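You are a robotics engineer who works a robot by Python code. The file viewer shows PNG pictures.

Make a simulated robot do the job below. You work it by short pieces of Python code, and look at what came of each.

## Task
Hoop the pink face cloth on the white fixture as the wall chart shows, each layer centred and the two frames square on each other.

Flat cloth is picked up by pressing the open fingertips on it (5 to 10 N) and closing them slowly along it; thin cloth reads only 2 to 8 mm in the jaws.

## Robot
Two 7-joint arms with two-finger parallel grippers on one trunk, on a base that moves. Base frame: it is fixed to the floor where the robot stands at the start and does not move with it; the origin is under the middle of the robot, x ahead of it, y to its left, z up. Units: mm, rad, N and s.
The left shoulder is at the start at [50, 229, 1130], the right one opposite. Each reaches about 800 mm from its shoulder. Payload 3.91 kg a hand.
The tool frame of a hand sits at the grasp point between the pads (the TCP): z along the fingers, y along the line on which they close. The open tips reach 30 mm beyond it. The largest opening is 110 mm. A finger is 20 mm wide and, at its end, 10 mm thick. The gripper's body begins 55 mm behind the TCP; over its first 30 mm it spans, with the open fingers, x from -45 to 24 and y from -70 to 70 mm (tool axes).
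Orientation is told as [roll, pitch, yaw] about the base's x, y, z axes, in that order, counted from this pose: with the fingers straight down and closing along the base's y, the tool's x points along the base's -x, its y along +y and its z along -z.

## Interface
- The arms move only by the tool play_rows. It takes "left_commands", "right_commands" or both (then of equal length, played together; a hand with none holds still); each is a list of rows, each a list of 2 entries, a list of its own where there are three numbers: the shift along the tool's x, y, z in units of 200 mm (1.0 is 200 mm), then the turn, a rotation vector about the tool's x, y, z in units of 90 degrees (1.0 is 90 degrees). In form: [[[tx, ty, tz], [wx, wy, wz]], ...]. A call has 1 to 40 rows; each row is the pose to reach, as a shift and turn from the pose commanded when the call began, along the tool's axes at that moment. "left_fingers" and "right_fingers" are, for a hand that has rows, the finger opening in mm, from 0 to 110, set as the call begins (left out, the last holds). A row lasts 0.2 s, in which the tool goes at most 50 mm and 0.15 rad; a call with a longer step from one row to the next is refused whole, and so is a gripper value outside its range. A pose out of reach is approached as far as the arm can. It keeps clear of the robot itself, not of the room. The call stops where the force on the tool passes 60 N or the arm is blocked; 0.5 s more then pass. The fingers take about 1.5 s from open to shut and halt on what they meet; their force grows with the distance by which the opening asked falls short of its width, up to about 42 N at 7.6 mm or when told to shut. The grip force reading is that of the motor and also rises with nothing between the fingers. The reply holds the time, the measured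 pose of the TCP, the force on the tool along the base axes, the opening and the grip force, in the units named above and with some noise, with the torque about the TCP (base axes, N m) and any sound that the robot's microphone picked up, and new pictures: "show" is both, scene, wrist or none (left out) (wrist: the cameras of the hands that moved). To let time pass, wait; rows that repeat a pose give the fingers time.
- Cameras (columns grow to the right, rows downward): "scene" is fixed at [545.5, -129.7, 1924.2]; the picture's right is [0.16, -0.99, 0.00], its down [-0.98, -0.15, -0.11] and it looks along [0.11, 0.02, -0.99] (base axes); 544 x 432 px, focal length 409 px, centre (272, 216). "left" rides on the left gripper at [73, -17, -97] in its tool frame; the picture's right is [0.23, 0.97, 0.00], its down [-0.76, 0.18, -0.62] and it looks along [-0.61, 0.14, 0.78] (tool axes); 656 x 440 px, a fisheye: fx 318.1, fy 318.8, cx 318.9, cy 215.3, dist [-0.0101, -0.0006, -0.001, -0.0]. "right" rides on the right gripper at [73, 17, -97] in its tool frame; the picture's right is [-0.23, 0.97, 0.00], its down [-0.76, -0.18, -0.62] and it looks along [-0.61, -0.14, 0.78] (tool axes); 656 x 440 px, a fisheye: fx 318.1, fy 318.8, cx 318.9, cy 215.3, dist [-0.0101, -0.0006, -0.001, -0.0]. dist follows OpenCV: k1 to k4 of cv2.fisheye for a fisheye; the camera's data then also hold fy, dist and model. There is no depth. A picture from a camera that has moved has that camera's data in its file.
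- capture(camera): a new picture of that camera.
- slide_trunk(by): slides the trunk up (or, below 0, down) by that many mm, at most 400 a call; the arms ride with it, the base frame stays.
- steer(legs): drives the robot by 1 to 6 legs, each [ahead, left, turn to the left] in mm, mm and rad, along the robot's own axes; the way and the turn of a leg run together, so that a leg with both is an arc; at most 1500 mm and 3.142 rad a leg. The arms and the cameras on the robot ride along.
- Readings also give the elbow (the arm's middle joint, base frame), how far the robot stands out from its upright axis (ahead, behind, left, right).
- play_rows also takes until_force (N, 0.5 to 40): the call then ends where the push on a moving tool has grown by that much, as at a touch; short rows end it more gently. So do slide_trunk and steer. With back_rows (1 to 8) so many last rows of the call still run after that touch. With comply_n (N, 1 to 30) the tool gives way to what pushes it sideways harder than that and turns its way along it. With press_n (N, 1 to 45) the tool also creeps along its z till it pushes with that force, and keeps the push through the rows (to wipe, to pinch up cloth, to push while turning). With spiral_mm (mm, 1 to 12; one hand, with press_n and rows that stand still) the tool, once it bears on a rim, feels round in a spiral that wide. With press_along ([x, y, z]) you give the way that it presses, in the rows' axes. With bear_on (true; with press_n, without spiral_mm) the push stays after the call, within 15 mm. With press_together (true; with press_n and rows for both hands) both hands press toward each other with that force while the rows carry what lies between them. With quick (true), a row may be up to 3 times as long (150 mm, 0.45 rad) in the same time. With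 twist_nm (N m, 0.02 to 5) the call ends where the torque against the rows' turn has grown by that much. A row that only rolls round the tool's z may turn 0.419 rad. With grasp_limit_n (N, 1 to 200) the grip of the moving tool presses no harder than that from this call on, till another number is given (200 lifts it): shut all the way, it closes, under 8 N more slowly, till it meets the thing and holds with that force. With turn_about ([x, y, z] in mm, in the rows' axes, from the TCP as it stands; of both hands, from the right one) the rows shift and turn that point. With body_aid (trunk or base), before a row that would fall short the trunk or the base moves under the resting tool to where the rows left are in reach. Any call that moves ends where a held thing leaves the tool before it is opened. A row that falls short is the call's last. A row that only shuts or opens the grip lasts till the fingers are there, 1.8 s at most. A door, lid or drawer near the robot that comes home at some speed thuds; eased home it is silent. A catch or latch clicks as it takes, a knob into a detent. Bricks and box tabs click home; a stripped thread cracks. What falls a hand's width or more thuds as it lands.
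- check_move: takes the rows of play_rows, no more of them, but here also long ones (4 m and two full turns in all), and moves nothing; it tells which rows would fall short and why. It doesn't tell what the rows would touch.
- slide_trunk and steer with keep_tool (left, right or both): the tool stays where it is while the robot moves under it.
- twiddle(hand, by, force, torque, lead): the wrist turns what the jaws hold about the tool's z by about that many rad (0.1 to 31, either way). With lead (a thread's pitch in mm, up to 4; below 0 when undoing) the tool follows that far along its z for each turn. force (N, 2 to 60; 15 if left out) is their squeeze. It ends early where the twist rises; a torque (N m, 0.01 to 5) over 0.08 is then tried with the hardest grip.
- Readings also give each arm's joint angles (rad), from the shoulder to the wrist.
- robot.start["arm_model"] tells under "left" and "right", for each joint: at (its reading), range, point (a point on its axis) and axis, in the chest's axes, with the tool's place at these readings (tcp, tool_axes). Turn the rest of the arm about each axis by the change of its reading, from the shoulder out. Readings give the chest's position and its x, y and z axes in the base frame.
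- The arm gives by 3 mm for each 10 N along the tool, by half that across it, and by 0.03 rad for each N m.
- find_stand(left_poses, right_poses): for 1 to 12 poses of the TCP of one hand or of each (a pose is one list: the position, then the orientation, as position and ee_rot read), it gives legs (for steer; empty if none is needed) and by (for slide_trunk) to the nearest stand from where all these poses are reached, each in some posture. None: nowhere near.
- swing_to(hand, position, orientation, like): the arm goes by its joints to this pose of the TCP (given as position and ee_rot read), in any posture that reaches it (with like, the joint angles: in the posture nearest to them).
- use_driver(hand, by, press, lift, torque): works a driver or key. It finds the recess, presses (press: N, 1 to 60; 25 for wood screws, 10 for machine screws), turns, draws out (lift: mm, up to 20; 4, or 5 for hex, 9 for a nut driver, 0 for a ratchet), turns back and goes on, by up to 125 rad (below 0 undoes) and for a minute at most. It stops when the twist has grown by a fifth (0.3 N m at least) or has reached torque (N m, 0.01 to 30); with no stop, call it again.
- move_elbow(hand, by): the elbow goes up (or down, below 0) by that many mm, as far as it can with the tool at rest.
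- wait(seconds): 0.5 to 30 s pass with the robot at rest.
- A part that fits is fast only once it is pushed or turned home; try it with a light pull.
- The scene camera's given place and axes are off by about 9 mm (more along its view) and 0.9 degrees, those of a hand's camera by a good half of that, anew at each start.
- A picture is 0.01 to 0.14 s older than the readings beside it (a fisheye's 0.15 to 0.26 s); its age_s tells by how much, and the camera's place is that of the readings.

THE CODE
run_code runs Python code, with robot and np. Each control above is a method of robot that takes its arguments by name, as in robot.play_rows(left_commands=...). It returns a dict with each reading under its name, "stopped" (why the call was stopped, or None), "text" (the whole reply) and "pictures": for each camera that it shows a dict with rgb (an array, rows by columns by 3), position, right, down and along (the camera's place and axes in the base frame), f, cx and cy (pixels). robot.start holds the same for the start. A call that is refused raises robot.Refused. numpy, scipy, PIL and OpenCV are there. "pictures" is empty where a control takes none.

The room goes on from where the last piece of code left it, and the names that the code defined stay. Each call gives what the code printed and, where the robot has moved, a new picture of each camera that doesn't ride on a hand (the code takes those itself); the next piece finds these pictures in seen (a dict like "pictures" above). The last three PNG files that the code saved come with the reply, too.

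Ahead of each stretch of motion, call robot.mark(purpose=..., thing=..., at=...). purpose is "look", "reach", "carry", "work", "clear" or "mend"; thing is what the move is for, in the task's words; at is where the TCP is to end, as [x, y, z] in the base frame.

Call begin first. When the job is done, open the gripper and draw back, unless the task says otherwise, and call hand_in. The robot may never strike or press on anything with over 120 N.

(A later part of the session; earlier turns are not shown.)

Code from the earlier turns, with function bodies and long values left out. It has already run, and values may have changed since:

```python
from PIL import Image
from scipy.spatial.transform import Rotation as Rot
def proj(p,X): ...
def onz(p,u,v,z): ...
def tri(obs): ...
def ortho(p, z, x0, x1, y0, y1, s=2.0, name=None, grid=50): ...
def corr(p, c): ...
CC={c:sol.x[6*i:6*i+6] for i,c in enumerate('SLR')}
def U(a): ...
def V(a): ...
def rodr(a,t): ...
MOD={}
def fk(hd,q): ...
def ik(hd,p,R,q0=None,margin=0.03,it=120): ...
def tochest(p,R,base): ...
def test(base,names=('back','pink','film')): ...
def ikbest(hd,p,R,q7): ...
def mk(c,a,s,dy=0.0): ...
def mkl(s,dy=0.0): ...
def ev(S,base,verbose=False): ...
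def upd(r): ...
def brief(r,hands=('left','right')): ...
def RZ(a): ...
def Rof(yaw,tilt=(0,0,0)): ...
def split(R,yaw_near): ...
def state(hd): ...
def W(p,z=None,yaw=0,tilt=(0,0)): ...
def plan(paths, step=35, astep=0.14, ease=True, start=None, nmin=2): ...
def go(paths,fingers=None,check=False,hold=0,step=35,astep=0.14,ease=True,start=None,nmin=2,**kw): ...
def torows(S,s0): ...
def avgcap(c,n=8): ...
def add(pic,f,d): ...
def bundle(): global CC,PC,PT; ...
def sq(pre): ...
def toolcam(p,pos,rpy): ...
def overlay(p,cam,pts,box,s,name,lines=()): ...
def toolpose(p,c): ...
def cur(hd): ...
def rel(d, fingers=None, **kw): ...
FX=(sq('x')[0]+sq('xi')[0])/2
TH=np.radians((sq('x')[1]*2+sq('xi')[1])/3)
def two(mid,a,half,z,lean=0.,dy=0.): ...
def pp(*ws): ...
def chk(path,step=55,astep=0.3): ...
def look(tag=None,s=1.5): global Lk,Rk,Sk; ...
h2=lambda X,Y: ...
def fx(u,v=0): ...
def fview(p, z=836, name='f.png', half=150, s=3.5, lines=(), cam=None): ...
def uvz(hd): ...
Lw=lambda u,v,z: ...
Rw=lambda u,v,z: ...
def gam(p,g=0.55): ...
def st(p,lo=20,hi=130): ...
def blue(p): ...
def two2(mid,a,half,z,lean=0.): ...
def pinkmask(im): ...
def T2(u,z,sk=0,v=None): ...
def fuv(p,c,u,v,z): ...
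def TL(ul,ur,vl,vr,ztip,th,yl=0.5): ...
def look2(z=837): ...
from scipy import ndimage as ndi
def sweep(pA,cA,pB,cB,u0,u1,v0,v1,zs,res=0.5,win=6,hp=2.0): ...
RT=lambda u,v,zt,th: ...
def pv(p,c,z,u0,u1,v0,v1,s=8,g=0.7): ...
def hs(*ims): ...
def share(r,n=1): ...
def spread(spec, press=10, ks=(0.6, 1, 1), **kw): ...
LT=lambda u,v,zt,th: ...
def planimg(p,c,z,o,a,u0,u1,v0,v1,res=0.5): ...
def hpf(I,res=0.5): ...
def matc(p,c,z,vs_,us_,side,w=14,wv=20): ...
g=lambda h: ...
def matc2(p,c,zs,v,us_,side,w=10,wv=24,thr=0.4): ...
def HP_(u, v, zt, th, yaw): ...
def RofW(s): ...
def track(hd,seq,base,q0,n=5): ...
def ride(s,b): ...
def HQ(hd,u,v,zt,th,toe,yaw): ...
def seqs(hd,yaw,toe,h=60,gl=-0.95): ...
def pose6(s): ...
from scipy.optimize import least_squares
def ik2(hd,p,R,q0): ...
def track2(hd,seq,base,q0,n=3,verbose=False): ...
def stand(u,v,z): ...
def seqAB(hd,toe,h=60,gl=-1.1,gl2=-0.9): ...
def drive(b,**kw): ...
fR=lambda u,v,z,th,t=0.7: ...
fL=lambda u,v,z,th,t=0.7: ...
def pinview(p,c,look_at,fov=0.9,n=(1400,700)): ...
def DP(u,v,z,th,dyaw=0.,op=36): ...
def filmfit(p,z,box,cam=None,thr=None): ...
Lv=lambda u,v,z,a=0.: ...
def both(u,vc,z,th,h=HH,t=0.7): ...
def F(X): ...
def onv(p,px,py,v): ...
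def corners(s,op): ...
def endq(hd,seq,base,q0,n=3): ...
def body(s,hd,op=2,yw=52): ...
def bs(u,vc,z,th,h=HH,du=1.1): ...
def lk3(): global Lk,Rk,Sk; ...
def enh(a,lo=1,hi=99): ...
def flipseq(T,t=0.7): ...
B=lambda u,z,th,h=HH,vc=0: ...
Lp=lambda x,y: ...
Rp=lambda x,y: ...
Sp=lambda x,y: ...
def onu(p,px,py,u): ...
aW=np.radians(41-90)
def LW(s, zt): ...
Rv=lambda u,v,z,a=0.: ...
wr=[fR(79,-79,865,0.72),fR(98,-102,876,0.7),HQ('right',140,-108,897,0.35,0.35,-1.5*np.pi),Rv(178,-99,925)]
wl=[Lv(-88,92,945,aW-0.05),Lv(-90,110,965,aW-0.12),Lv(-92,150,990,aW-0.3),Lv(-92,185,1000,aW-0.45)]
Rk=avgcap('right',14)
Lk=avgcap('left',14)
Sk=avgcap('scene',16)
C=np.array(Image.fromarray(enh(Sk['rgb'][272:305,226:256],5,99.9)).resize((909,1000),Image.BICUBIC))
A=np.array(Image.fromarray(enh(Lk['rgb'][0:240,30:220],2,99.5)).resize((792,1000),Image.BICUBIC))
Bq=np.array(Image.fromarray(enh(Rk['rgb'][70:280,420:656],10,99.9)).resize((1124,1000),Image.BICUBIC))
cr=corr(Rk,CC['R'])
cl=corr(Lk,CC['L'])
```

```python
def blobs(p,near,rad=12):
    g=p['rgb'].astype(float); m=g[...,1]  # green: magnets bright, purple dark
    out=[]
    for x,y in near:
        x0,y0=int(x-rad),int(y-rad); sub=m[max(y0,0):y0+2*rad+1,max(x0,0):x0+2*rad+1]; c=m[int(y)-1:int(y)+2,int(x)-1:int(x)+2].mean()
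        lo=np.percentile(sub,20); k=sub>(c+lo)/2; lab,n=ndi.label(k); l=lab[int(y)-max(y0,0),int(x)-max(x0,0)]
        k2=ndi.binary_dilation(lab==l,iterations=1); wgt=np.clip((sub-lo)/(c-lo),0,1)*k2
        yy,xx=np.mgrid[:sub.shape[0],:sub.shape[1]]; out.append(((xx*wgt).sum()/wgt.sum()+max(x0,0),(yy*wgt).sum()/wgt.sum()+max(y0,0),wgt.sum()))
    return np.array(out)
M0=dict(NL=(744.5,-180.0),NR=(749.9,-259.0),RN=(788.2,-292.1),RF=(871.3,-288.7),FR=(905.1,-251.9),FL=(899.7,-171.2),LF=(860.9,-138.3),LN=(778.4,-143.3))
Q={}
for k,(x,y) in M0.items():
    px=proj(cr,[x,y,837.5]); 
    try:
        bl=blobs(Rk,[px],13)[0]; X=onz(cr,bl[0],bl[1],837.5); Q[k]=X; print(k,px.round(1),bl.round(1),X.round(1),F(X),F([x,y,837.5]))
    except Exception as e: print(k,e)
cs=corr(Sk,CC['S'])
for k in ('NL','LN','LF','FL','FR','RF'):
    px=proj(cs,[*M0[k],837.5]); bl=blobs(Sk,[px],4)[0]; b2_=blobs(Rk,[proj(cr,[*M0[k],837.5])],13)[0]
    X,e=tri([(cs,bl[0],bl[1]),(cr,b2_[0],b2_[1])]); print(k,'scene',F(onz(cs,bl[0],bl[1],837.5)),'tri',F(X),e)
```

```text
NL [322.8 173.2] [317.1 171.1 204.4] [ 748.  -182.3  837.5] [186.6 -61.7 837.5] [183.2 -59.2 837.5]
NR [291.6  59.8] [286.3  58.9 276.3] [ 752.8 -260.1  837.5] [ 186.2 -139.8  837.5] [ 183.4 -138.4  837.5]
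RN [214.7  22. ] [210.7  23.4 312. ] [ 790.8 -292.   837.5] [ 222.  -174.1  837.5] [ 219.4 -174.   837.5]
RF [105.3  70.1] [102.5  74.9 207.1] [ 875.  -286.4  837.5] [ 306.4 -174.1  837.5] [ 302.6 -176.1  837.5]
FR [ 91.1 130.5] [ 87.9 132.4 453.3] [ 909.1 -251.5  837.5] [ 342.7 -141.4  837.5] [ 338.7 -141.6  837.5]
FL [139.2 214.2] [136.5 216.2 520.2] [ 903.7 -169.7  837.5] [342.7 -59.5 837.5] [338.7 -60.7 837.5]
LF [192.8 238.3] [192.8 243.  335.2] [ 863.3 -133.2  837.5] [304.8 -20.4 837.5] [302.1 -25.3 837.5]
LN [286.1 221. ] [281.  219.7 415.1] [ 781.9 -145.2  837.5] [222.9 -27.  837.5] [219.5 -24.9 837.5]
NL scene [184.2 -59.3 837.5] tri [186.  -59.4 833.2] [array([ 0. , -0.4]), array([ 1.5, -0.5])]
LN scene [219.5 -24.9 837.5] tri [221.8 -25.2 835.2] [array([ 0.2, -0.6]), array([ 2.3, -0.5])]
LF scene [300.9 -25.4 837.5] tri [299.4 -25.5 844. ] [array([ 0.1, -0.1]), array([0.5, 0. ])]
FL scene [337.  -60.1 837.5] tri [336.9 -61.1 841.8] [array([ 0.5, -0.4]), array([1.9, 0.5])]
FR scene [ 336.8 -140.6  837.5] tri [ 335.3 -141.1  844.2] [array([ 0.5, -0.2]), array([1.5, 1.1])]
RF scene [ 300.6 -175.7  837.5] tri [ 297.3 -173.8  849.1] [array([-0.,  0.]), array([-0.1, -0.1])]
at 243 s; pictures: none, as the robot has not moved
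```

```python
def mag(p,px,rad):
    g=p['rgb'].astype(float); x,y=px; x0,y0=max(int(round(x))-rad,0),max(int(round(y))-rad,0)
    sub=g[y0:y0+2*rad+1,x0:x0+2*rad+1]; m=sub[...,1]
    pur=(sub[...,2]-sub[...,1]>35)&(sub[...,0]-sub[...,1]>15); lo=np.median(m[pur]); hi=np.percentile(m,97)
    white=(m>(lo+hi)/2)&(sub[...,2]>sub[...,0]-12)&(sub[...,2]-sub[...,0]<45)
    lab,n=ndi.label(white); yy,xx=np.mgrid[:m.shape[0],:m.shape[1]]
    cm=np.array(ndi.center_of_mass(white,lab,range(1,n+1))); ar=np.bincount(lab.ravel())[1:]
    l=1+np.argmax(ar/(1+np.hypot(cm[:,1]+x0-x,cm[:,0]+y0-y)/rad*2)); k=lab==l
    if rad<7:
        w_=np.clip((m-lo)/(hi-lo),0,1)*ndi.binary_dilation(k)
    else: w_=k*1.0
    return (xx*w_).sum()/w_.sum()+x0,(yy*w_).sum()/w_.sum()+y0,w_.sum()
PR={}
for k,(x,y) in M0.items():
    px=proj(cr,[x+3,y,837.5]); PR[k]=mag(Rk,px,15); print(k,np.round(PR[k],1),F(onz(cr,*PR[k][:2],837.5)))
pat=lambda a,b_:dict(NL=(-a,b_),NR=(-a,-b_),RN=(-b_,-a),RF=(b_,-a),FR=(a,-b_),FL=(a,b_),LF=(b_,a),LN=(-b_,a))
from scipy.optimize import least_squares
def fitpat(P):
    def res(x):
        m=pat(x[3],x[4]); return np.concatenate([x[:2]+RZ(x[2])[:2,:2]@np.array(m[k])-P[k][:2] for k in P])
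    s=least_squares(res,[*np.mean([P[k][:2] for k in P],0),0,76,40]); return s.x,np.sqrt(np.mean(s.fun**2))
x,e=fitpat({k:F([*M0[k],837.5]) for k in M0}); print('scene',x.round(3),e)
for z in (835,837.5,840):
    x,e=fitpat({k:F(onz(cr,*PR[k][:2],z)) for k in PR}); print('right',z,x.round(3),e)
# plan view from the right camera
c0=fx(262,-100)
ortho(cr,837.5,715,935,-325,-105,5,'z3.png')
```

```text
NL [317.1 171.1 208. ] [186.6 -61.7 837.5]
NR [285.5  59.  313. ] [ 186.6 -139.8  837.5]
RN [210.5  23.5 318. ] [ 222.1 -174.   837.5]
RF [102.6  75.  206. ] [ 306.4 -174.   837.5]
FR [ 88.4 137.9 154. ] [ 345.1 -137.4  837.5]
FL [138.2 221.5 119. ] [344.5 -54.  837.5]
LF [192.2 243.4 120. ] [305.6 -20.  837.5]
numpy/_core/fromnumeric.py:3860: RuntimeWarning: Mean of empty slice.
  return _methods._mean(a, axis=axis, dtype=dtype,
numpy/_core/_methods.py:144: RuntimeWarning: invalid value encountered in scalar divide
  ret = ret.dtype.type(ret / rcount)
Traceback (most recent call last):
  File "code155", line 15, in <module>
    px=proj(cr,[x+3,y,837.5]); PR[k]=mag(Rk,px,15); print(k,np.round(PR[k],1),F(onz(cr,*PR[k][:2],837.5)))
                                     ~~~^^^^^^^^^^
  File "code155", line 8, in mag
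    l=1+np.argmax(ar/(1+np.hypot(cm[:,1]+x0-x,cm[:,0]+y0-y)/rad*2)); k=lab==l
                                 ~~^^^^^
IndexError: too many indices for array: array is 1-dimensional, but 2 were indexed
at 243 s; pictures: none, as the robot has not moved
```

```python
pat=lambda a,b_:dict(NL=(-a,b_),NR=(-a,-b_),RN=(-b_,-a),RF=(b_,-a),FR=(a,-b_),FL=(a,b_),LF=(b_,a),LN=(-b_,a))
from scipy.optimize import least_squares
def fitpat(P):
    def res(x):
        m=pat(x[3],x[4]); return np.concatenate([x[:2]+RZ(x[2])[:2,:2]@np.array(m[k])-P[k][:2] for k in P])
    s=least_squares(res,[*np.mean([P[k][:2] for k in P],0),0,76,40]); return s.x,np.sqrt(np.mean(s.fun**2))
x,e=fitpat({k:F([*M0[k],837.5]) for k in M0}); print('scene',x.round(3),e)
for z in (835,837.5,840,842.5):
    x,e=fitpat({k:F(onz(cr,*PR[k][:2],z)) for k in PR}); print('right',z,x.round(3),e,[F(onz(cr,*PR[k][:2],z)) for k in ('NL','NR')])
ortho(cr,840,715,935,-325,-105,5,'z3.png'); print(F(cr['position']))
```

```text
scene [ 260.95  -100.025   -0.007   76.339   40.739] 1.2414709707232499
right 835 [266.382 -96.666   0.013  79.094  41.591] 1.7791573744400704 [array([186.9, -60.3, 835. ]), array([ 187. , -139.4,  835. ])]
right 837.5 [264.973 -97.629   0.013  78.043  41.062] 1.7427056985302982 [array([186.6, -61.7, 837.5]), array([ 186.6, -139.8,  837.5])]
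right 840 [263.587 -98.626   0.013  76.959  40.486] 1.7195070626845521 [array([186.3, -63.2, 840. ]), array([ 186.3, -140.2,  840. ])]
right 842.5 [262.22  -99.559   0.013  75.926  39.952] 1.702069832645674 [array([185.9, -64.6, 842.5]), array([ 186. , -140.6,  842.5])]
[ 162.4 -169.1 1022.5]
at 243 s; pictures: z3.png
```

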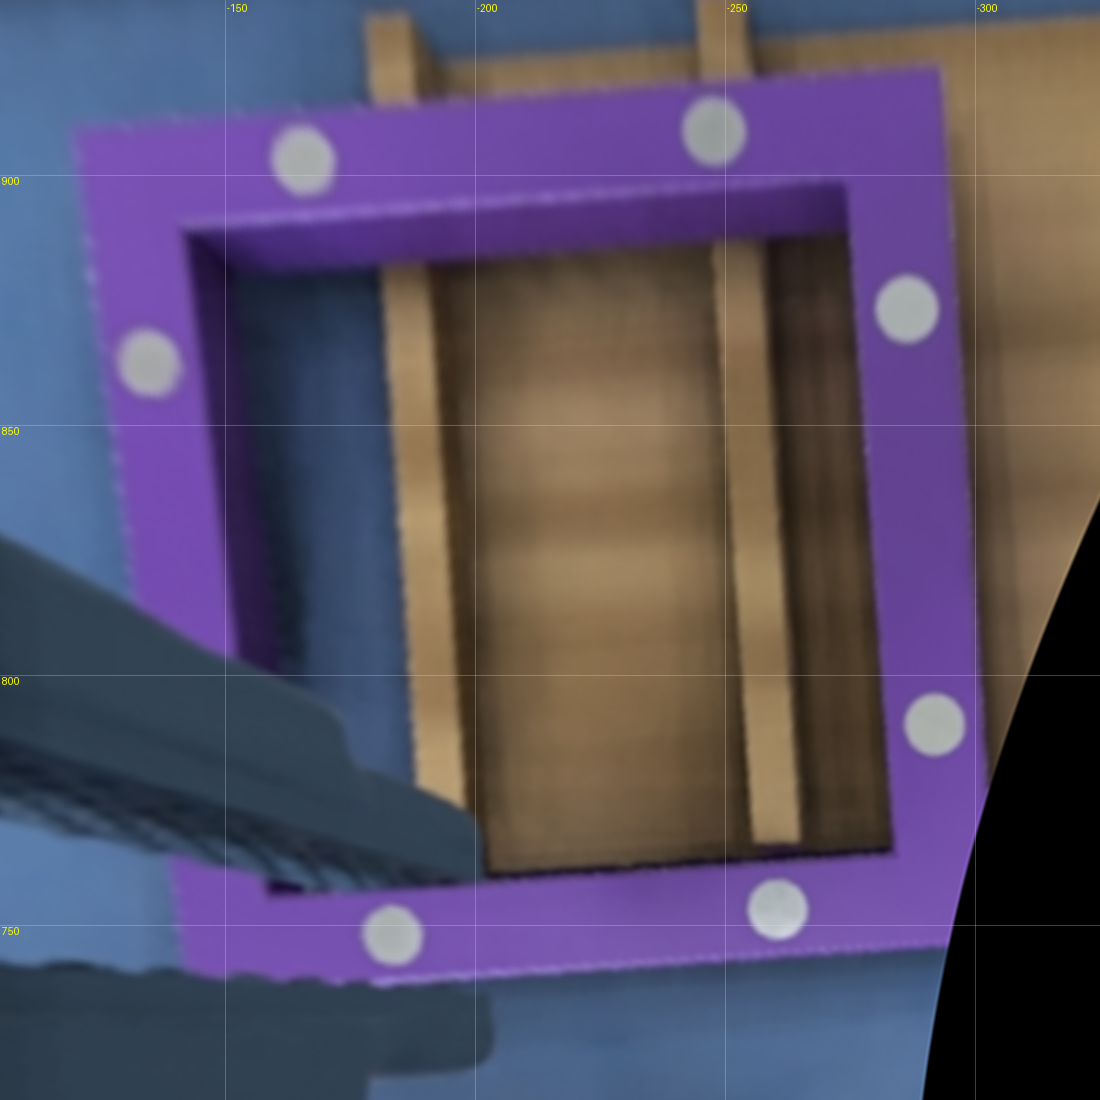

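```python
PS={}
for k in ('NL','LN','LF','FL','FR','RF'):
    PS[k]=mag(Sk,proj(cs,[*M0[k],837.5]),4); print(k,np.round(PS[k],2),F(onz(cs,*PS[k][:2],837.5)))
A=np.array(Image.fromarray(enh(Lk['rgb'][160:300,0:120],2,99.5)).resize((840,980),Image.BICUBIC))
Bq=np.array(Image.fromarray(enh(Rk['rgb'][0:280,40:360],2,99.5)).resize((1120,980),Image.BICUBIC))
Image.fromarray(np.hstack([A,Bq])).save('z4.png')
def framepts(x,a,b_):
    R=RZ(TH+x[3])@Rot.from_rotvec([x[4],x[5],0]).as_matrix(); c=fx(x[0],x[1]).copy(); c[2]=x[2]
    return {k:c+R@np.array([*v,0]) for k,v in pat(a,b_).items()},R,c
def fitfr(obs,x0,free=True,ab=(74.4,40.5)):
    def res(x):
        P,_,_=framepts(x,*(x[6:8] if free else ab)); o=[]
        for cam,D,w_ in obs:
            for k in D: o+=list((proj(cam,P[k])-np.array(D[k][:2]))*w_)
        return np.array(o)
    s=least_squares(res,list(x0)+(list(ab) if free else [])); return s.x,s.fun
PS0={k:proj(cs,[*M0[k],837.5]) for k in M0}
for nm,obs in (('S0+R',[(cs,PS0,2),(cr,PR,1)]),('S+R',[(cs,PS,2),(cr,PR,1)])):
    x,f=fitfr(obs,[260,-100,838,0,0,0]); P,R,c=framepts(x,*x[6:8]); print(nm,x.round(3),np.sqrt(np.mean(f**2)).round(2)); print({k:F(v) for k,v in P.items()})
x,f=fitfr([(cr,PR,1)],[260,-100,838,0,0,0],free=False); P,R,c=framepts(x,74.4,40.5); print('R only',x.round(3),f.round(1)); print({k:F(v) for k,v in P.items()})
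```

```text
NL [296.1  198.1   15.96] [184.1 -59.3 837.5]
LN [284.7  183.96  14.9 ] [219.5 -24.9 837.5]
LF [287.76 154.92  14.69] [300.8 -25.1 837.5]
FL [301.75 143.48  15.03] [336.9 -60.1 837.5]
FR [330.98 146.52  15.04] [ 336.8 -140.6  837.5]
RF [342.57 160.57  14.95] [ 300.8 -175.5  837.5]
S0+R [260.792 -99.554 841.017  -0.001  -0.013  -0.088  74.542  39.787] 0.72
{'NL': array([186.6, -59.8, 834. ]), 'NR': array([ 186.5, -139.3,  835. ]), 'RN': array([ 221.1, -174.1,  838.5]), 'RF': array([ 300.3, -174.1,  845.5]), 'FR': array([ 335. , -139.3,  848.1]), 'FL': array([335.1, -59.8, 847. ]), 'LF': array([300.5, -25. , 843.6]), 'LN': array([221.2, -25. , 836.6])}
S+R [260.411 -99.764 841.784   0.002  -0.01   -0.083  74.123  39.538] 0.56
{'NL': array([186.5, -60.4, 835.2]), 'NR': array([ 186.6, -139.5,  836. ]), 'RN': array([ 221.1, -174. ,  839.2]), 'RF': array([ 299.9, -173.8,  845.8]), 'FR': array([ 334.3, -139.1,  848.3]), 'FL': array([334.2, -60.1, 847.5]), 'LF': array([299.7, -25.6, 844.3]), 'LN': array([220.9, -25.7, 837.8])}
R only [261.519 -99.243 840.112   0.002  -0.01   -0.083] [-0.1  0.6 -0.9 -0.8  1.4 -0.  -0.8  0.9 -0.1 -0.8  1.   0.5 -0.4 -0.4]
{'NL': array([187.3, -58.9, 833.5]), 'NR': array([ 187.4, -139.9,  834.3]), 'RN': array([ 221.3, -173.7,  837.5]), 'RF': array([ 302. , -173.5,  844.2]), 'FR': array([ 335.7, -139.6,  846.7]), 'FL': array([335.6, -58.6, 845.9]), 'LF': array([301.8, -24.7, 842.7]), 'LN': array([221. , -24.9, 836. ])}
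at 243 s; pictures: z4.png
```

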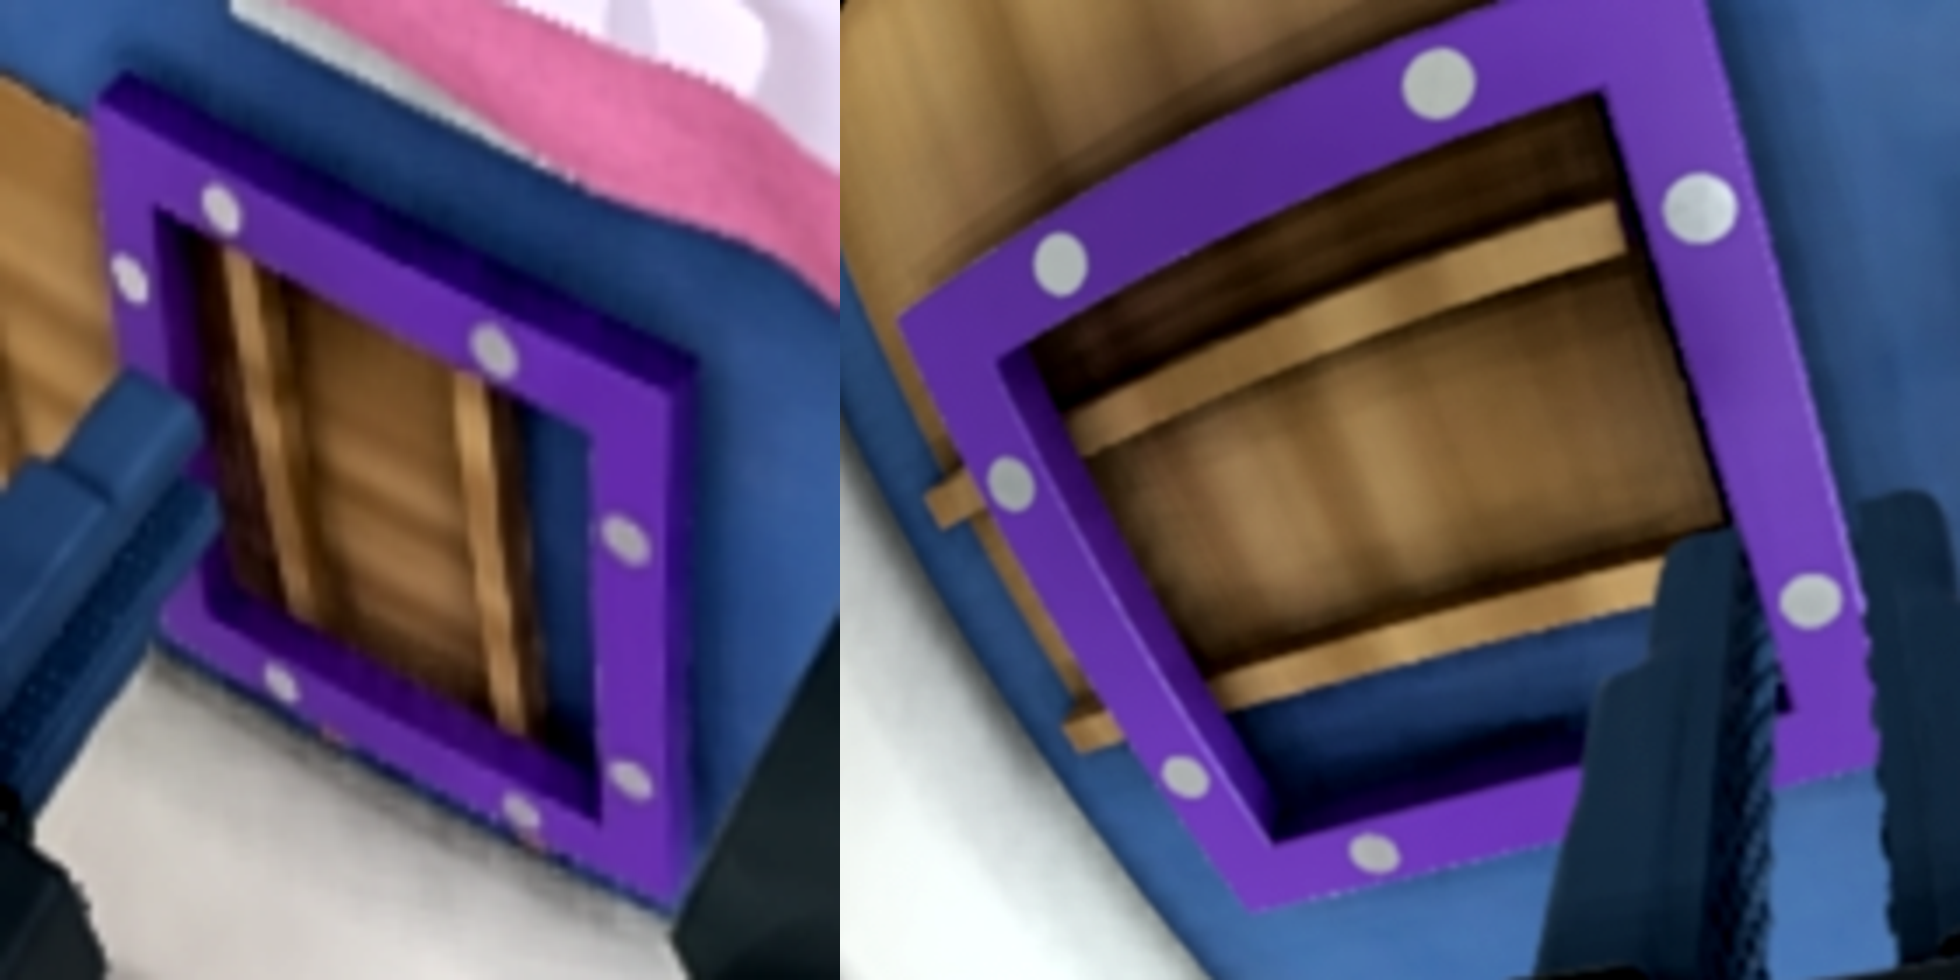

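```python
Rg=lambda u,v,zt,th,a=0.:HQ('right',u,v,zt,th,0.,-1.5*np.pi+a)
g=Rg(187.5,-99.7,826.5,-0.085)
w=[Rg(184.5,-99.7,860,-0.07),Rg(186.2,-99.7,842,-0.085)]
robot.mark(purpose='reach',thing='purple frame',at=[float(x) for x in g[:3]])
r=go({'right':w},fingers={'right':38},step=20)
r=go({'right':[g]},step=5,until_force=4)
print(uvz('right'),F(g[:3]))
Rk=avgcap('right',6); Image.fromarray(Rk['rgb'][:330]).resize((1312,660),Image.LANCZOS).save('h.png')
```

```text
t 244.1 stopped None
  right [747.5, -218.5, 872.3] [-0.08, 0.0, 1.634] F [-0.1, -0.1, 0.2] T [-0.02, -0.02, 0.03] open 37.7 gf 0.1 q [ 1.24  0.29 -1.51  1.13 -1.91  1.36  2.45] el [541.0, -444.4, 1113.3]
t 245.6 stopped None
  right [750.1, -221.9, 855.5] [-0.09, 0.0, 1.643] F [0.1, -0.7, -0.5] T [0.02, 0.0, -0.01] open 37.7 gf 0.1 q [ 1.22  0.28 -1.52  1.11 -1.92  1.32  2.43] el [536.1, -442.0, 1104.8]
[ 185.434 -101.035  855.163] [185.  -99.7 856.4]
at 246 s; pictures: scene, h.png
```

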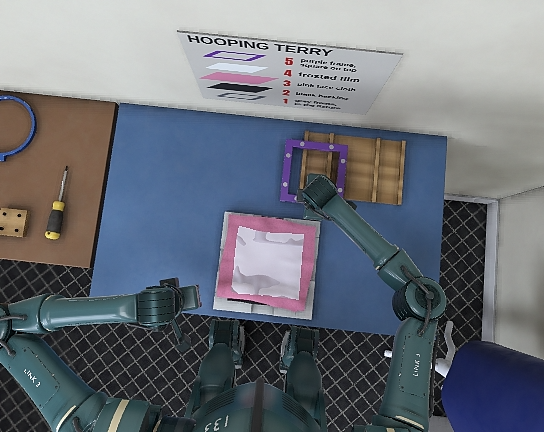

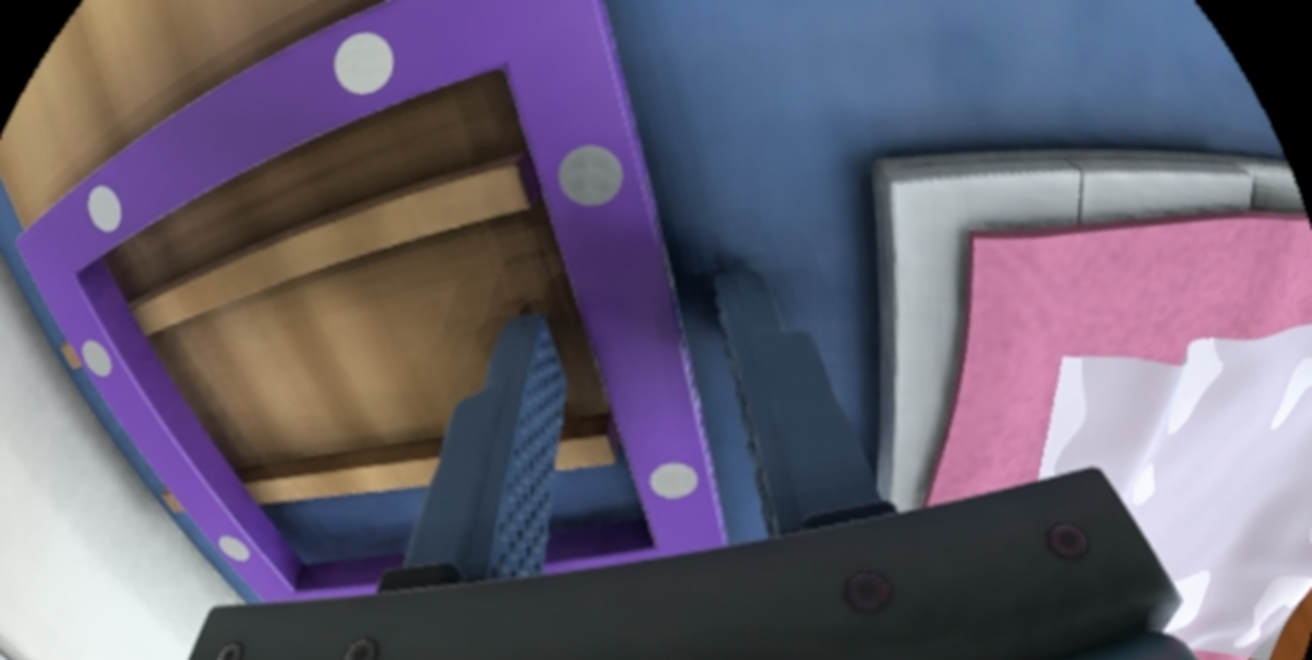

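```python
cr=corr(Rk,CC['R'])
guess=dict(NL=(336.5,240),NR=(295.3,87.5),RN=(182,31.5),RF=(52,104),FR=(48,179),FL=(117,274))
def mags(p,guess,rads=None):
    o={}
    for k,px in guess.items():
        try: o[k]=mag(p,px,(rads or {}).get(k,14))
        except Exception as e: print('miss',k)
    return o
RAD=dict(NL=17,NR=20,RN=20,RF=15,FR=13,FL=11,LF=11)
P2=mags(Rk,guess,RAD); print({k:np.round(v,1) for k,v in P2.items()})
x,f=fitfr([(cr,P2,1)],[260,-100,840,0,0,-0.08],free=False,ab=(74.3,39.7)); P,R,c=framepts(x,74.3,39.7); print(x.round(3),f.round(1))
s=state('right'); Rt=RofW(s); nb=(P['NL']+P['NR'])/2; print('near bar top centre in tool',(Rt.T@(nb-s[:3])).round(1),F(nb))
d=(Rt.T@(nb-s[:3]))[1]
if abs(d)<3:
    robot.mark(purpose='reach',thing='purple frame',at=[float(v) for v in s[:3]])
    sh=Rt[:,1]*d*0.6+np.array([0,0,0.8])
    r=rel({'right':[sh,sh,sh]},fingers={'right':0},grasp_limit_n=200)
    Rk=avgcap('right',6); Image.fromarray(Rk['rgb'][:330]).resize((1312,660),Image.LANCZOS).save('h.png')
```

```text
{'NL': array([336.3, 239.9, 323. ]), 'NR': array([295.,  87., 730.]), 'RN': array([181.5,  31.3, 702. ]), 'RF': array([ 51.8, 103.9, 284. ]), 'FR': array([ 48. , 178.8, 180. ]), 'FL': array([116.7, 273.8, 121. ])}
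[260.592 -99.525 840.116   0.005  -0.004  -0.085] [ 0.2 -0.1 -0.2  0.2  0.1 -0.1 -0.   0.  -0.1 -0.2  0.1  0.1]
near bar top centre in tool [-1.1  0.8 21.3] [186.6 -99.9 833.8]
t 246.7 stopped None
  right [748.2, -220.4, 856.4] [-0.09, 0.0, 1.641] F [-0.3, 0.5, 0.2] T [0.0, -0.01, 0.0] open 19.5 gf 41.8 q [ 1.22  0.29 -1.52  1.12 -1.92  1.33  2.44] el [536.1, -444.4, 1109.0]
  left_mean force [-0.22, -0.22, 0.24]
  right_mean force [-0.36, -0.01, 0.07]
at 247 s; pictures: scene, h.png
```

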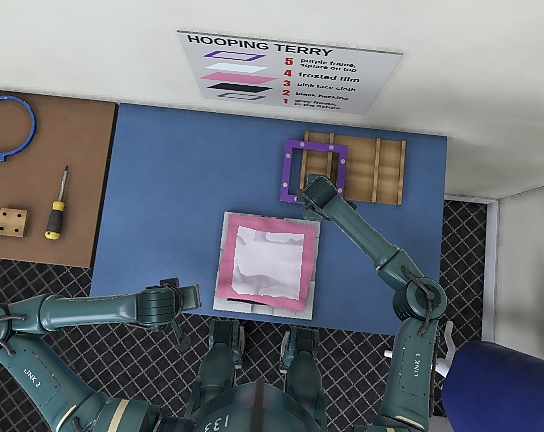

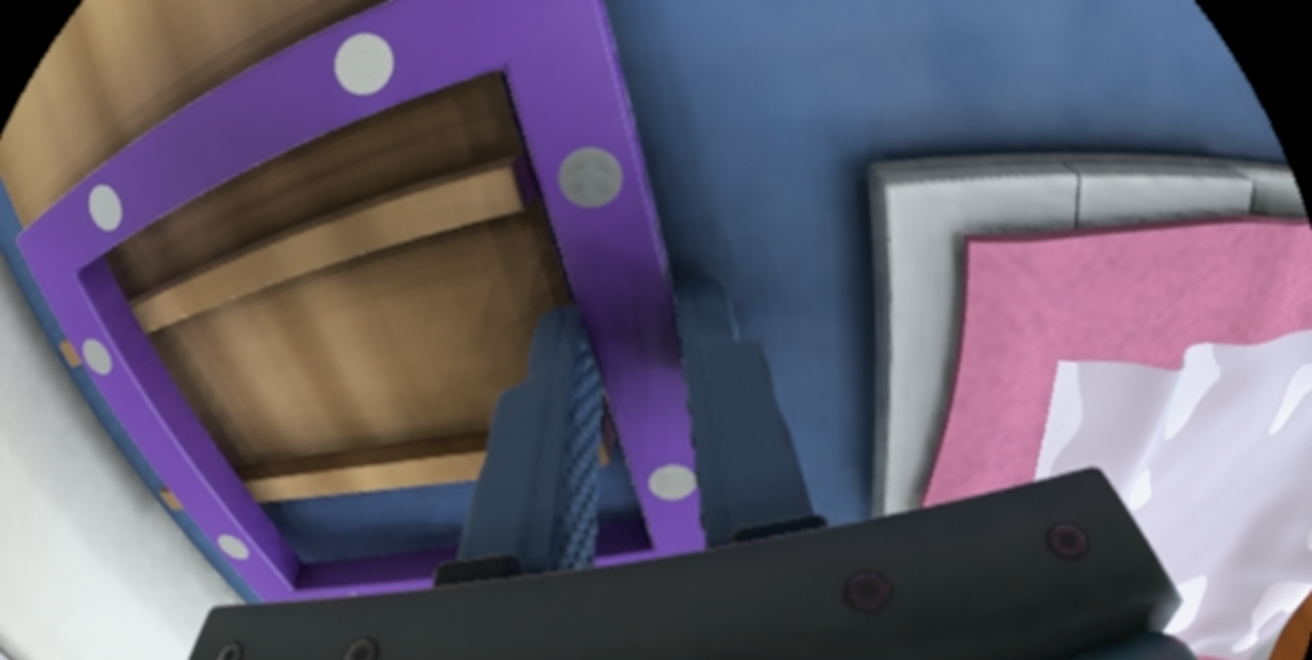

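```python
w=[Rg(186,-99.5,858,-0.085),Rg(130,-80,895,-0.05),Rg(0,-28,903,-0.01),Rg(-73.8,-0.5,896,0.0)]
chk({'right':w+[Rg(-73.8,-0.5,846,0.0)]})
robot.mark(purpose='carry',thing='purple frame',at=[float(x) for x in w[-1][:3]])
r=go({'right':w},step=26,hold=2)
print(uvz('right'),F(w[-1][:3]))
lk3()
cr=corr(Rk,CC['R']); cl=corr(Lk,CC['L']); cs=corr(Sk,CC['S'])
P2=mags(Rk,guess,RAD); print({k:np.round(v,1) for k,v in P2.items()})
x,f=fitfr([(cr,P2,1)],[0,0,903,0,0,0],free=False,ab=(74.3,39.7)); print(x.round(3),f.round(1))
```

```text
8 every row is in reach
t 250.8 stopped None
  right [485.4, -139.8, 927.5] [0.008, -0.004, 1.637] F [0.0, -0.1, -3.9] T [-0.01, 0.22, 0.01] open 19.5 gf 41.6 q [ 2.29 -0.33 -2.49  2.   -0.82  0.39  3.02] el [468.5, -268.5, 1388.0]
  left_mean force [0.18, -0.03, -0.12]
  right_mean force [-0.23, -0.2, -3.02]
[-73.138  -1.904 927.708] [-73.8  -0.5 926. ]
{'NL': array([335.8, 240.8, 312. ]), 'NR': array([294.8,  88.2, 727. ]), 'RN': array([181.2,  32.2, 702. ]), 'RF': array([ 52.1, 104.2, 286. ]), 'FR': array([ 48.2, 178.8, 176. ]), 'FL': array([116.6, 273.7, 119. ])}
[  0.618  -0.816 905.891  -0.003  -0.001   0.016] [ 0.2 -0.1 -0.3  0.2  0.2 -0.1 -0.1  0.  -0.1 -0.2  0.1  0.1]
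at 251 s; pictures: scene, h.png, f.png
```

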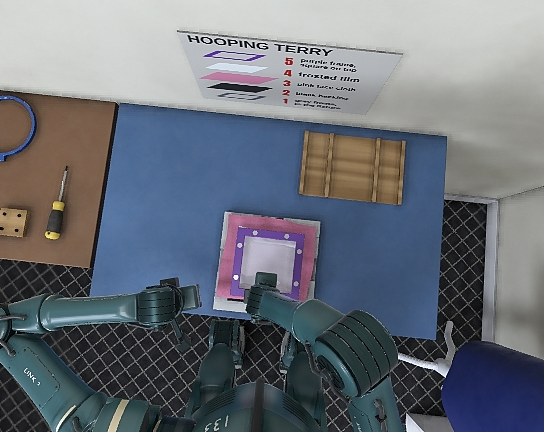

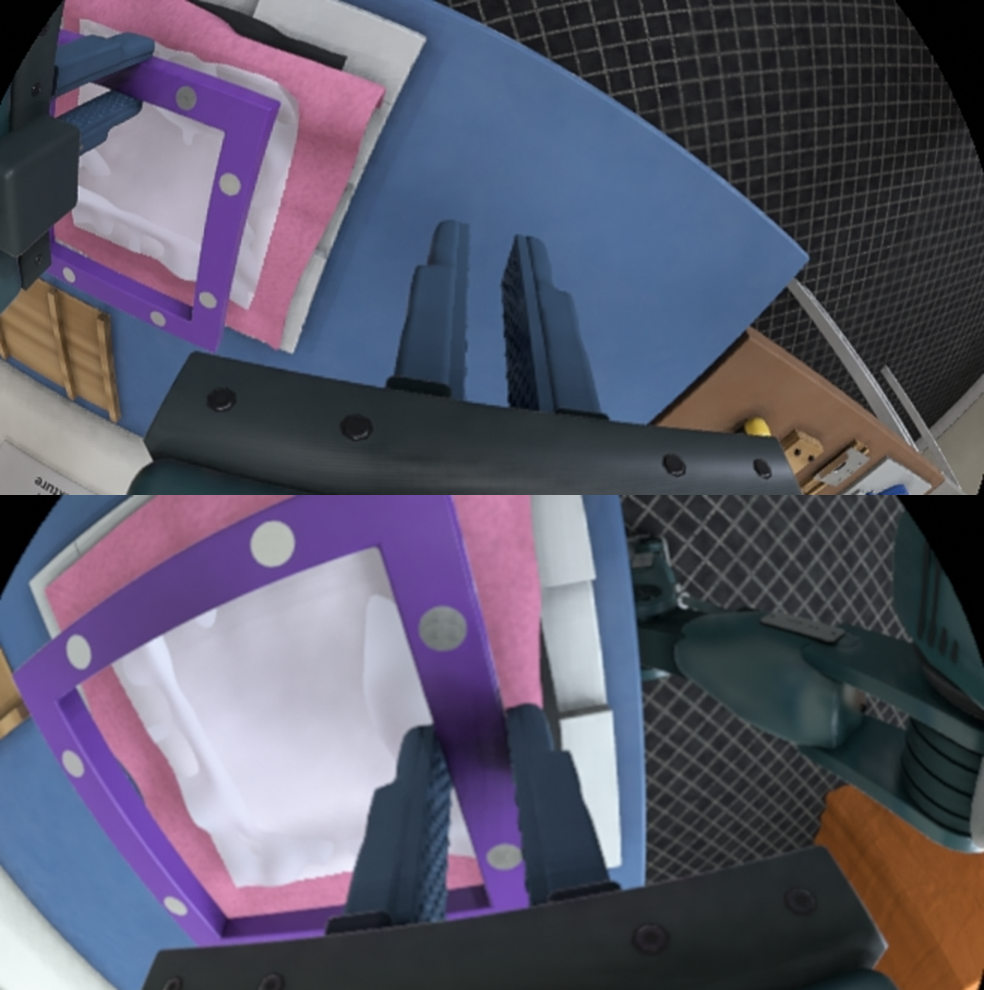

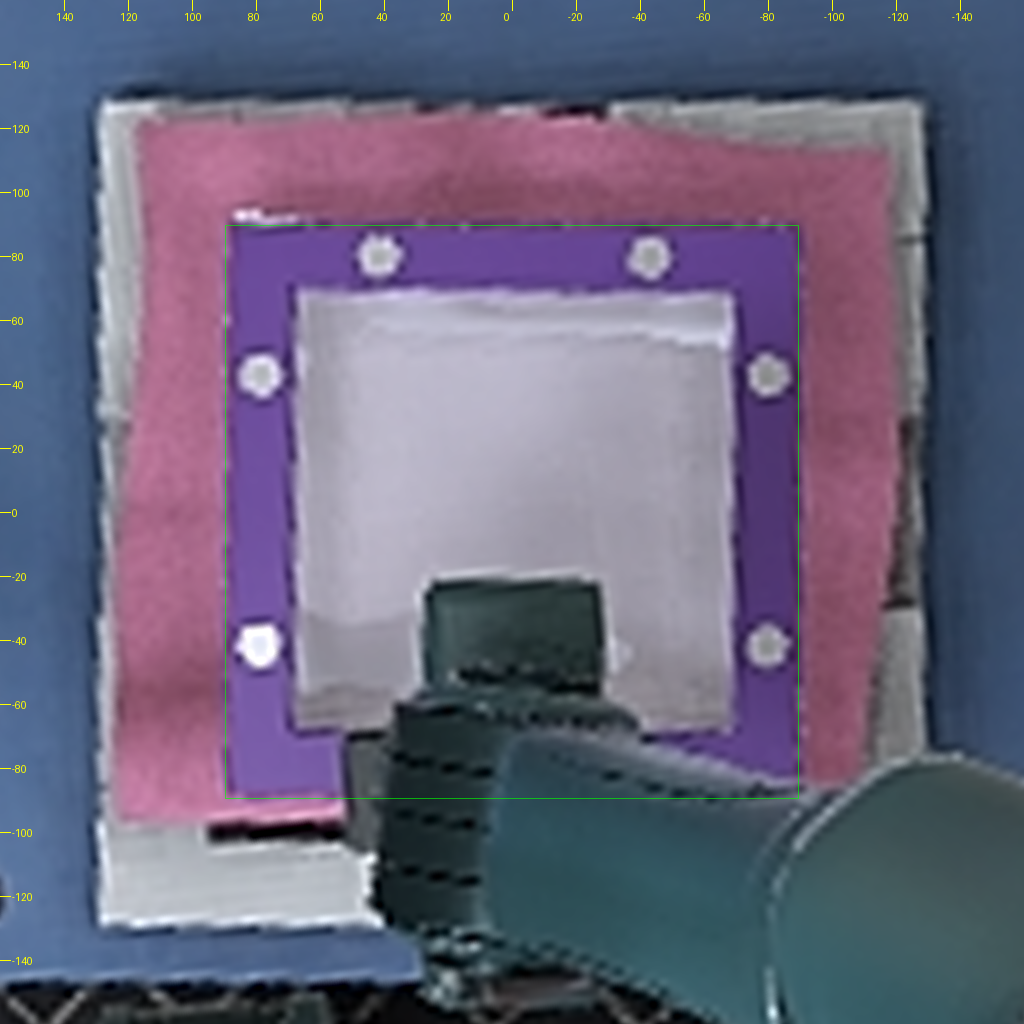

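```python
def measure(z0,ks=('LN','LF','FL','FR','RF','RN'),useR=True):
    global cr,cl,cs
    cr=corr(Rk,CC['R']); cl=corr(Lk,CC['L']); cs=corr(Sk,CC['S'])
    x=np.array([0.5,-0.5,z0,0,0,0.])
    if useR:
        P2=mags(Rk,guess,RAD); x,f=fitfr([(cr,P2,1)],x,free=False,ab=(74.3,39.7)); print('right cam',x.round(3),np.abs(f).max().round(1))
    P,_,_=framepts(x,74.3,39.7)
    D={k:mag(Sk,proj(cs,P[k]),4) for k in ks}
    Q_={k:(lambda X:np.r_[(X-FX)[:2]@U(TH)[:2],(X-FX)[:2]@V(TH)[:2]])(onz(cs,*D[k][:2],P[k][2])) for k in ks}
    y,e=fitpat(Q_); print('scene',y.round(3),'deg',np.degrees(y[2]).round(2),'rms',round(e,2))
    return x,y
x,y=measure(905)
TG=np.array([0.8,-0.8])
cu,cv=(x[:2]+2*y[:2])/3; ca=(x[3]+2*y[2])/3
s=state('right'); tip=F(s[:3]+30*RofW(s)[:,2]); yaw=s[3]-TH+1.5*np.pi; print(tip,yaw)
TU,TV,TA=tip[0]+TG[0]-cu,tip[1]+TG[1]-cv+74.3*ca,yaw-ca; print(TU,TV,TA)
w=[Rg(TU,TV,872,-0.008,TA)]
robot.mark(purpose='carry',thing='purple frame',at=[float(v) for v in Rg(TU,TV,846,-0.008,TA)[:3]])
r=go({'right':w},step=10,hold=2)
print(uvz('right'),F(w[-1][:3]))
lk3(); x,y=measure(880)
```

```text
right cam [  0.618  -0.816 905.891  -0.003  -0.001   0.016] 0.3
scene [ 0.022 -1.268 -0.002 74.602 39.768] deg -0.12 rms 0.09
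[-73.4  -1.8 897.7] -0.00190336552572834
-72.82074413003294 -1.6583724952545735 0.00046456008224783456
t 251.4 stopped None
  right [485.6, -139.4, 925.7] [0.009, -0.004, 1.637] F [0.4, 0.2, -3.9] T [0.0, 0.28, -0.01] open 19.5 gf 42.1 q [ 2.29 -0.33 -2.49  2.   -0.82  0.39  3.02] el [467.8, -267.0, 1386.8]
[-73.132  -1.428 926.212] [-73.1  -1.7 902. ]
right cam [  0.362  -0.101 904.622  -0.001  -0.001   0.018] 0.3
scene [-0.046 -1.004 -0.002 74.729 39.862] deg -0.09 rms 0.09
at 251 s; pictures: scene, h.png, f.png
```

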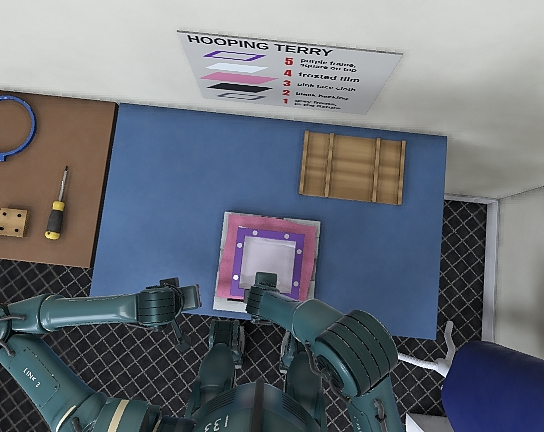

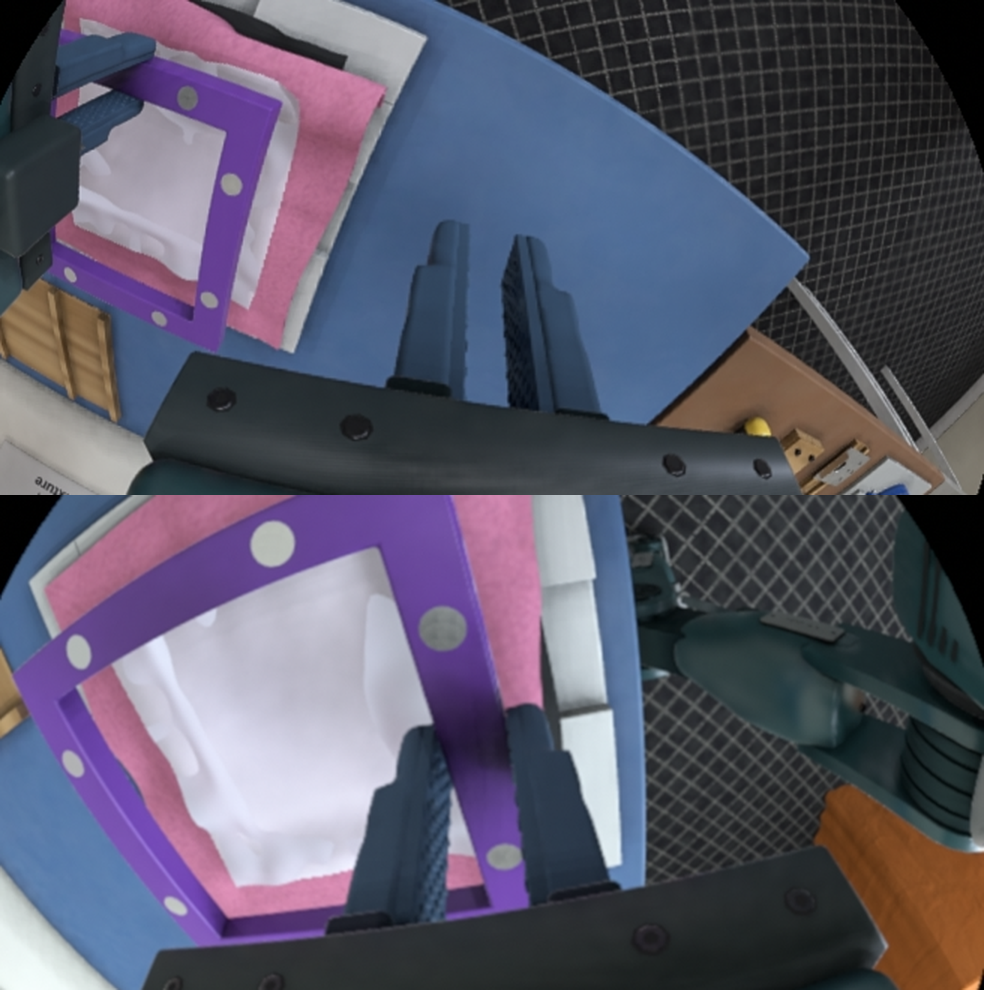

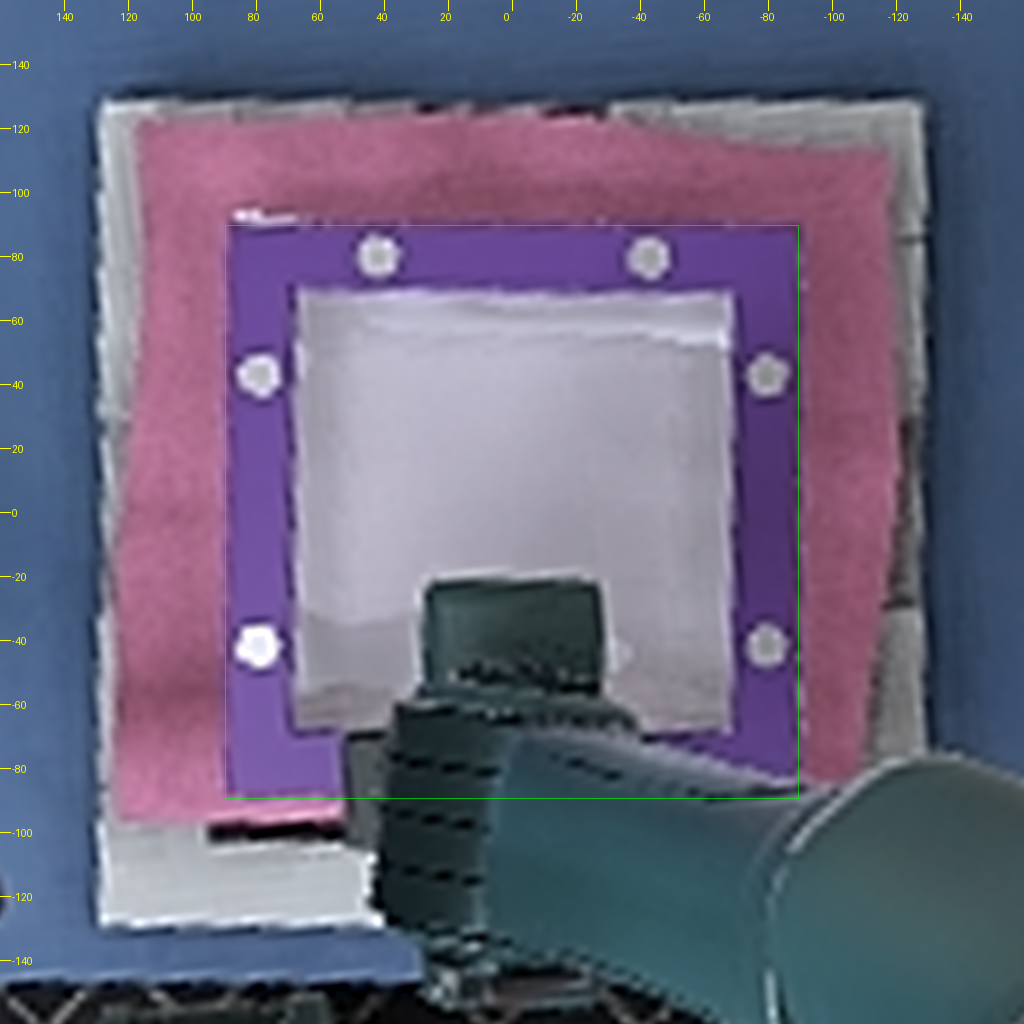

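```python
print(r['text'])
chk({'right':[Rg(TU,TV,872,-0.008,TA),Rg(TU,TV,843,-0.008,TA)]},step=10)
print(MOD['right']['rg'])
```

```text
clock: 251.4
left_position: [453.9, 46.4, 1001.0]
left_ee_rot: [0.0, -0.002, 0.339]
left_force: [0.2, 1.0, -0.5]
left_wrist_torque: [0.02, -0.01, 0.02]
left_opening: 13.8
left_grasp_force: 0.1
left_joint angles: [1.19, 1.035, -1.255, 2.47, -1.703, 1.71, -1.48]
left_elbow: [362.1, 329.1, 1151.9]
right_position: [485.6, -139.4, 925.7]
right_ee_rot: [0.009, -0.004, 1.637]
right_force: [0.4, 0.2, -3.9]
right_wrist_torque: [0.0, 0.28, -0.01]
right_opening: 19.5
right_grasp_force: 42.1
right_joint angles: [2.288, -0.333, -2.491, 2.005, -0.815, 0.391, 3.023]
right_elbow: [467.8, -267.0, 1386.8]
right hand out of reach, approached as far as the arm can: row 2 (row 2: the arm would meet the robot's body; short by 12.0 mm and 0.0 rad)
right joints allow a turn about the tool's z of: [0.0, -6.283]
trunk travel left (down, up): [-429.0, 74.0]
robot x, y, heading: [178.0, -170.7, 0.069]
stands out: [361.0, 295.0, 549.0, 295.0]
chest position: [182.2, -170.9, 1211.6]
chest axes: [[0.9975, 0.0711, -0.0002], [-0.0711, 0.9975, 0.0], [0.0002, 0.0, 1.0]]
7 right hand would fall short: row 1, 2, 3, 4, 5, 6, 7 (row 1: the arm would meet the robot's body; short by 4.0 mm and 0.0 rad; another posture of the arm reaches the last pose; with body_aid the robot looks for a place from which the rows are in reach)
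[[-1.152  2.967]
 [-0.401  2.566]
 [-2.566  2.566]
 [ 0.035  2.513]
 [-2.862  2.862]
 [-2.007  2.007]
 [-3.002  3.002]]
at 251 s; pictures: scene
```

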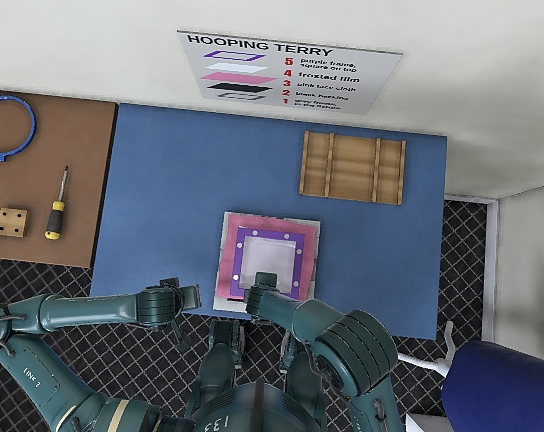

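```python
robot.mark(purpose='carry',thing='purple frame',at=[float(v) for v in Rg(TU,TV,846,-0.008,TA)[:3]])
r=upd(robot.slide_trunk(by=-26,until_force=8)); brief(r); print(r['chest position'])
print(uvz('right'))
lk3(); x,y=measure(879)
```

```text
t 253.5 stopped None
  left [454.1, 46.3, 974.8] [0.0, -0.002, 0.337] F [-0.1, 0.2, 0.3] T [-0.01, 0.03, 0.02] open 13.8 gf 0.0 q [ 1.21  1.04 -1.27  2.47 -1.7   1.7  -1.48] el [366.4, 329.8, 1127.1]
  right [484.8, -139.8, 901.3] [-0.001, -0.006, 1.635] F [-0.1, 0.5, -2.2] T [-0.04, 0.27, 0.0] open 19.5 gf 41.7 q [ 2.3  -0.35 -2.5   2.01 -0.8   0.37  3.02] el [465.8, -265.1, 1365.8]
[182.0, -170.6, 1185.2]
[-73.883  -1.325 901.15 ]
right cam [ -0.119   0.531 879.551   0.     -0.      0.009] 0.3
scene [-0.081 -0.785 -0.003 74.709 39.897] deg -0.19 rms 0.08
at 254 s; pictures: scene, h.png, f.png
```

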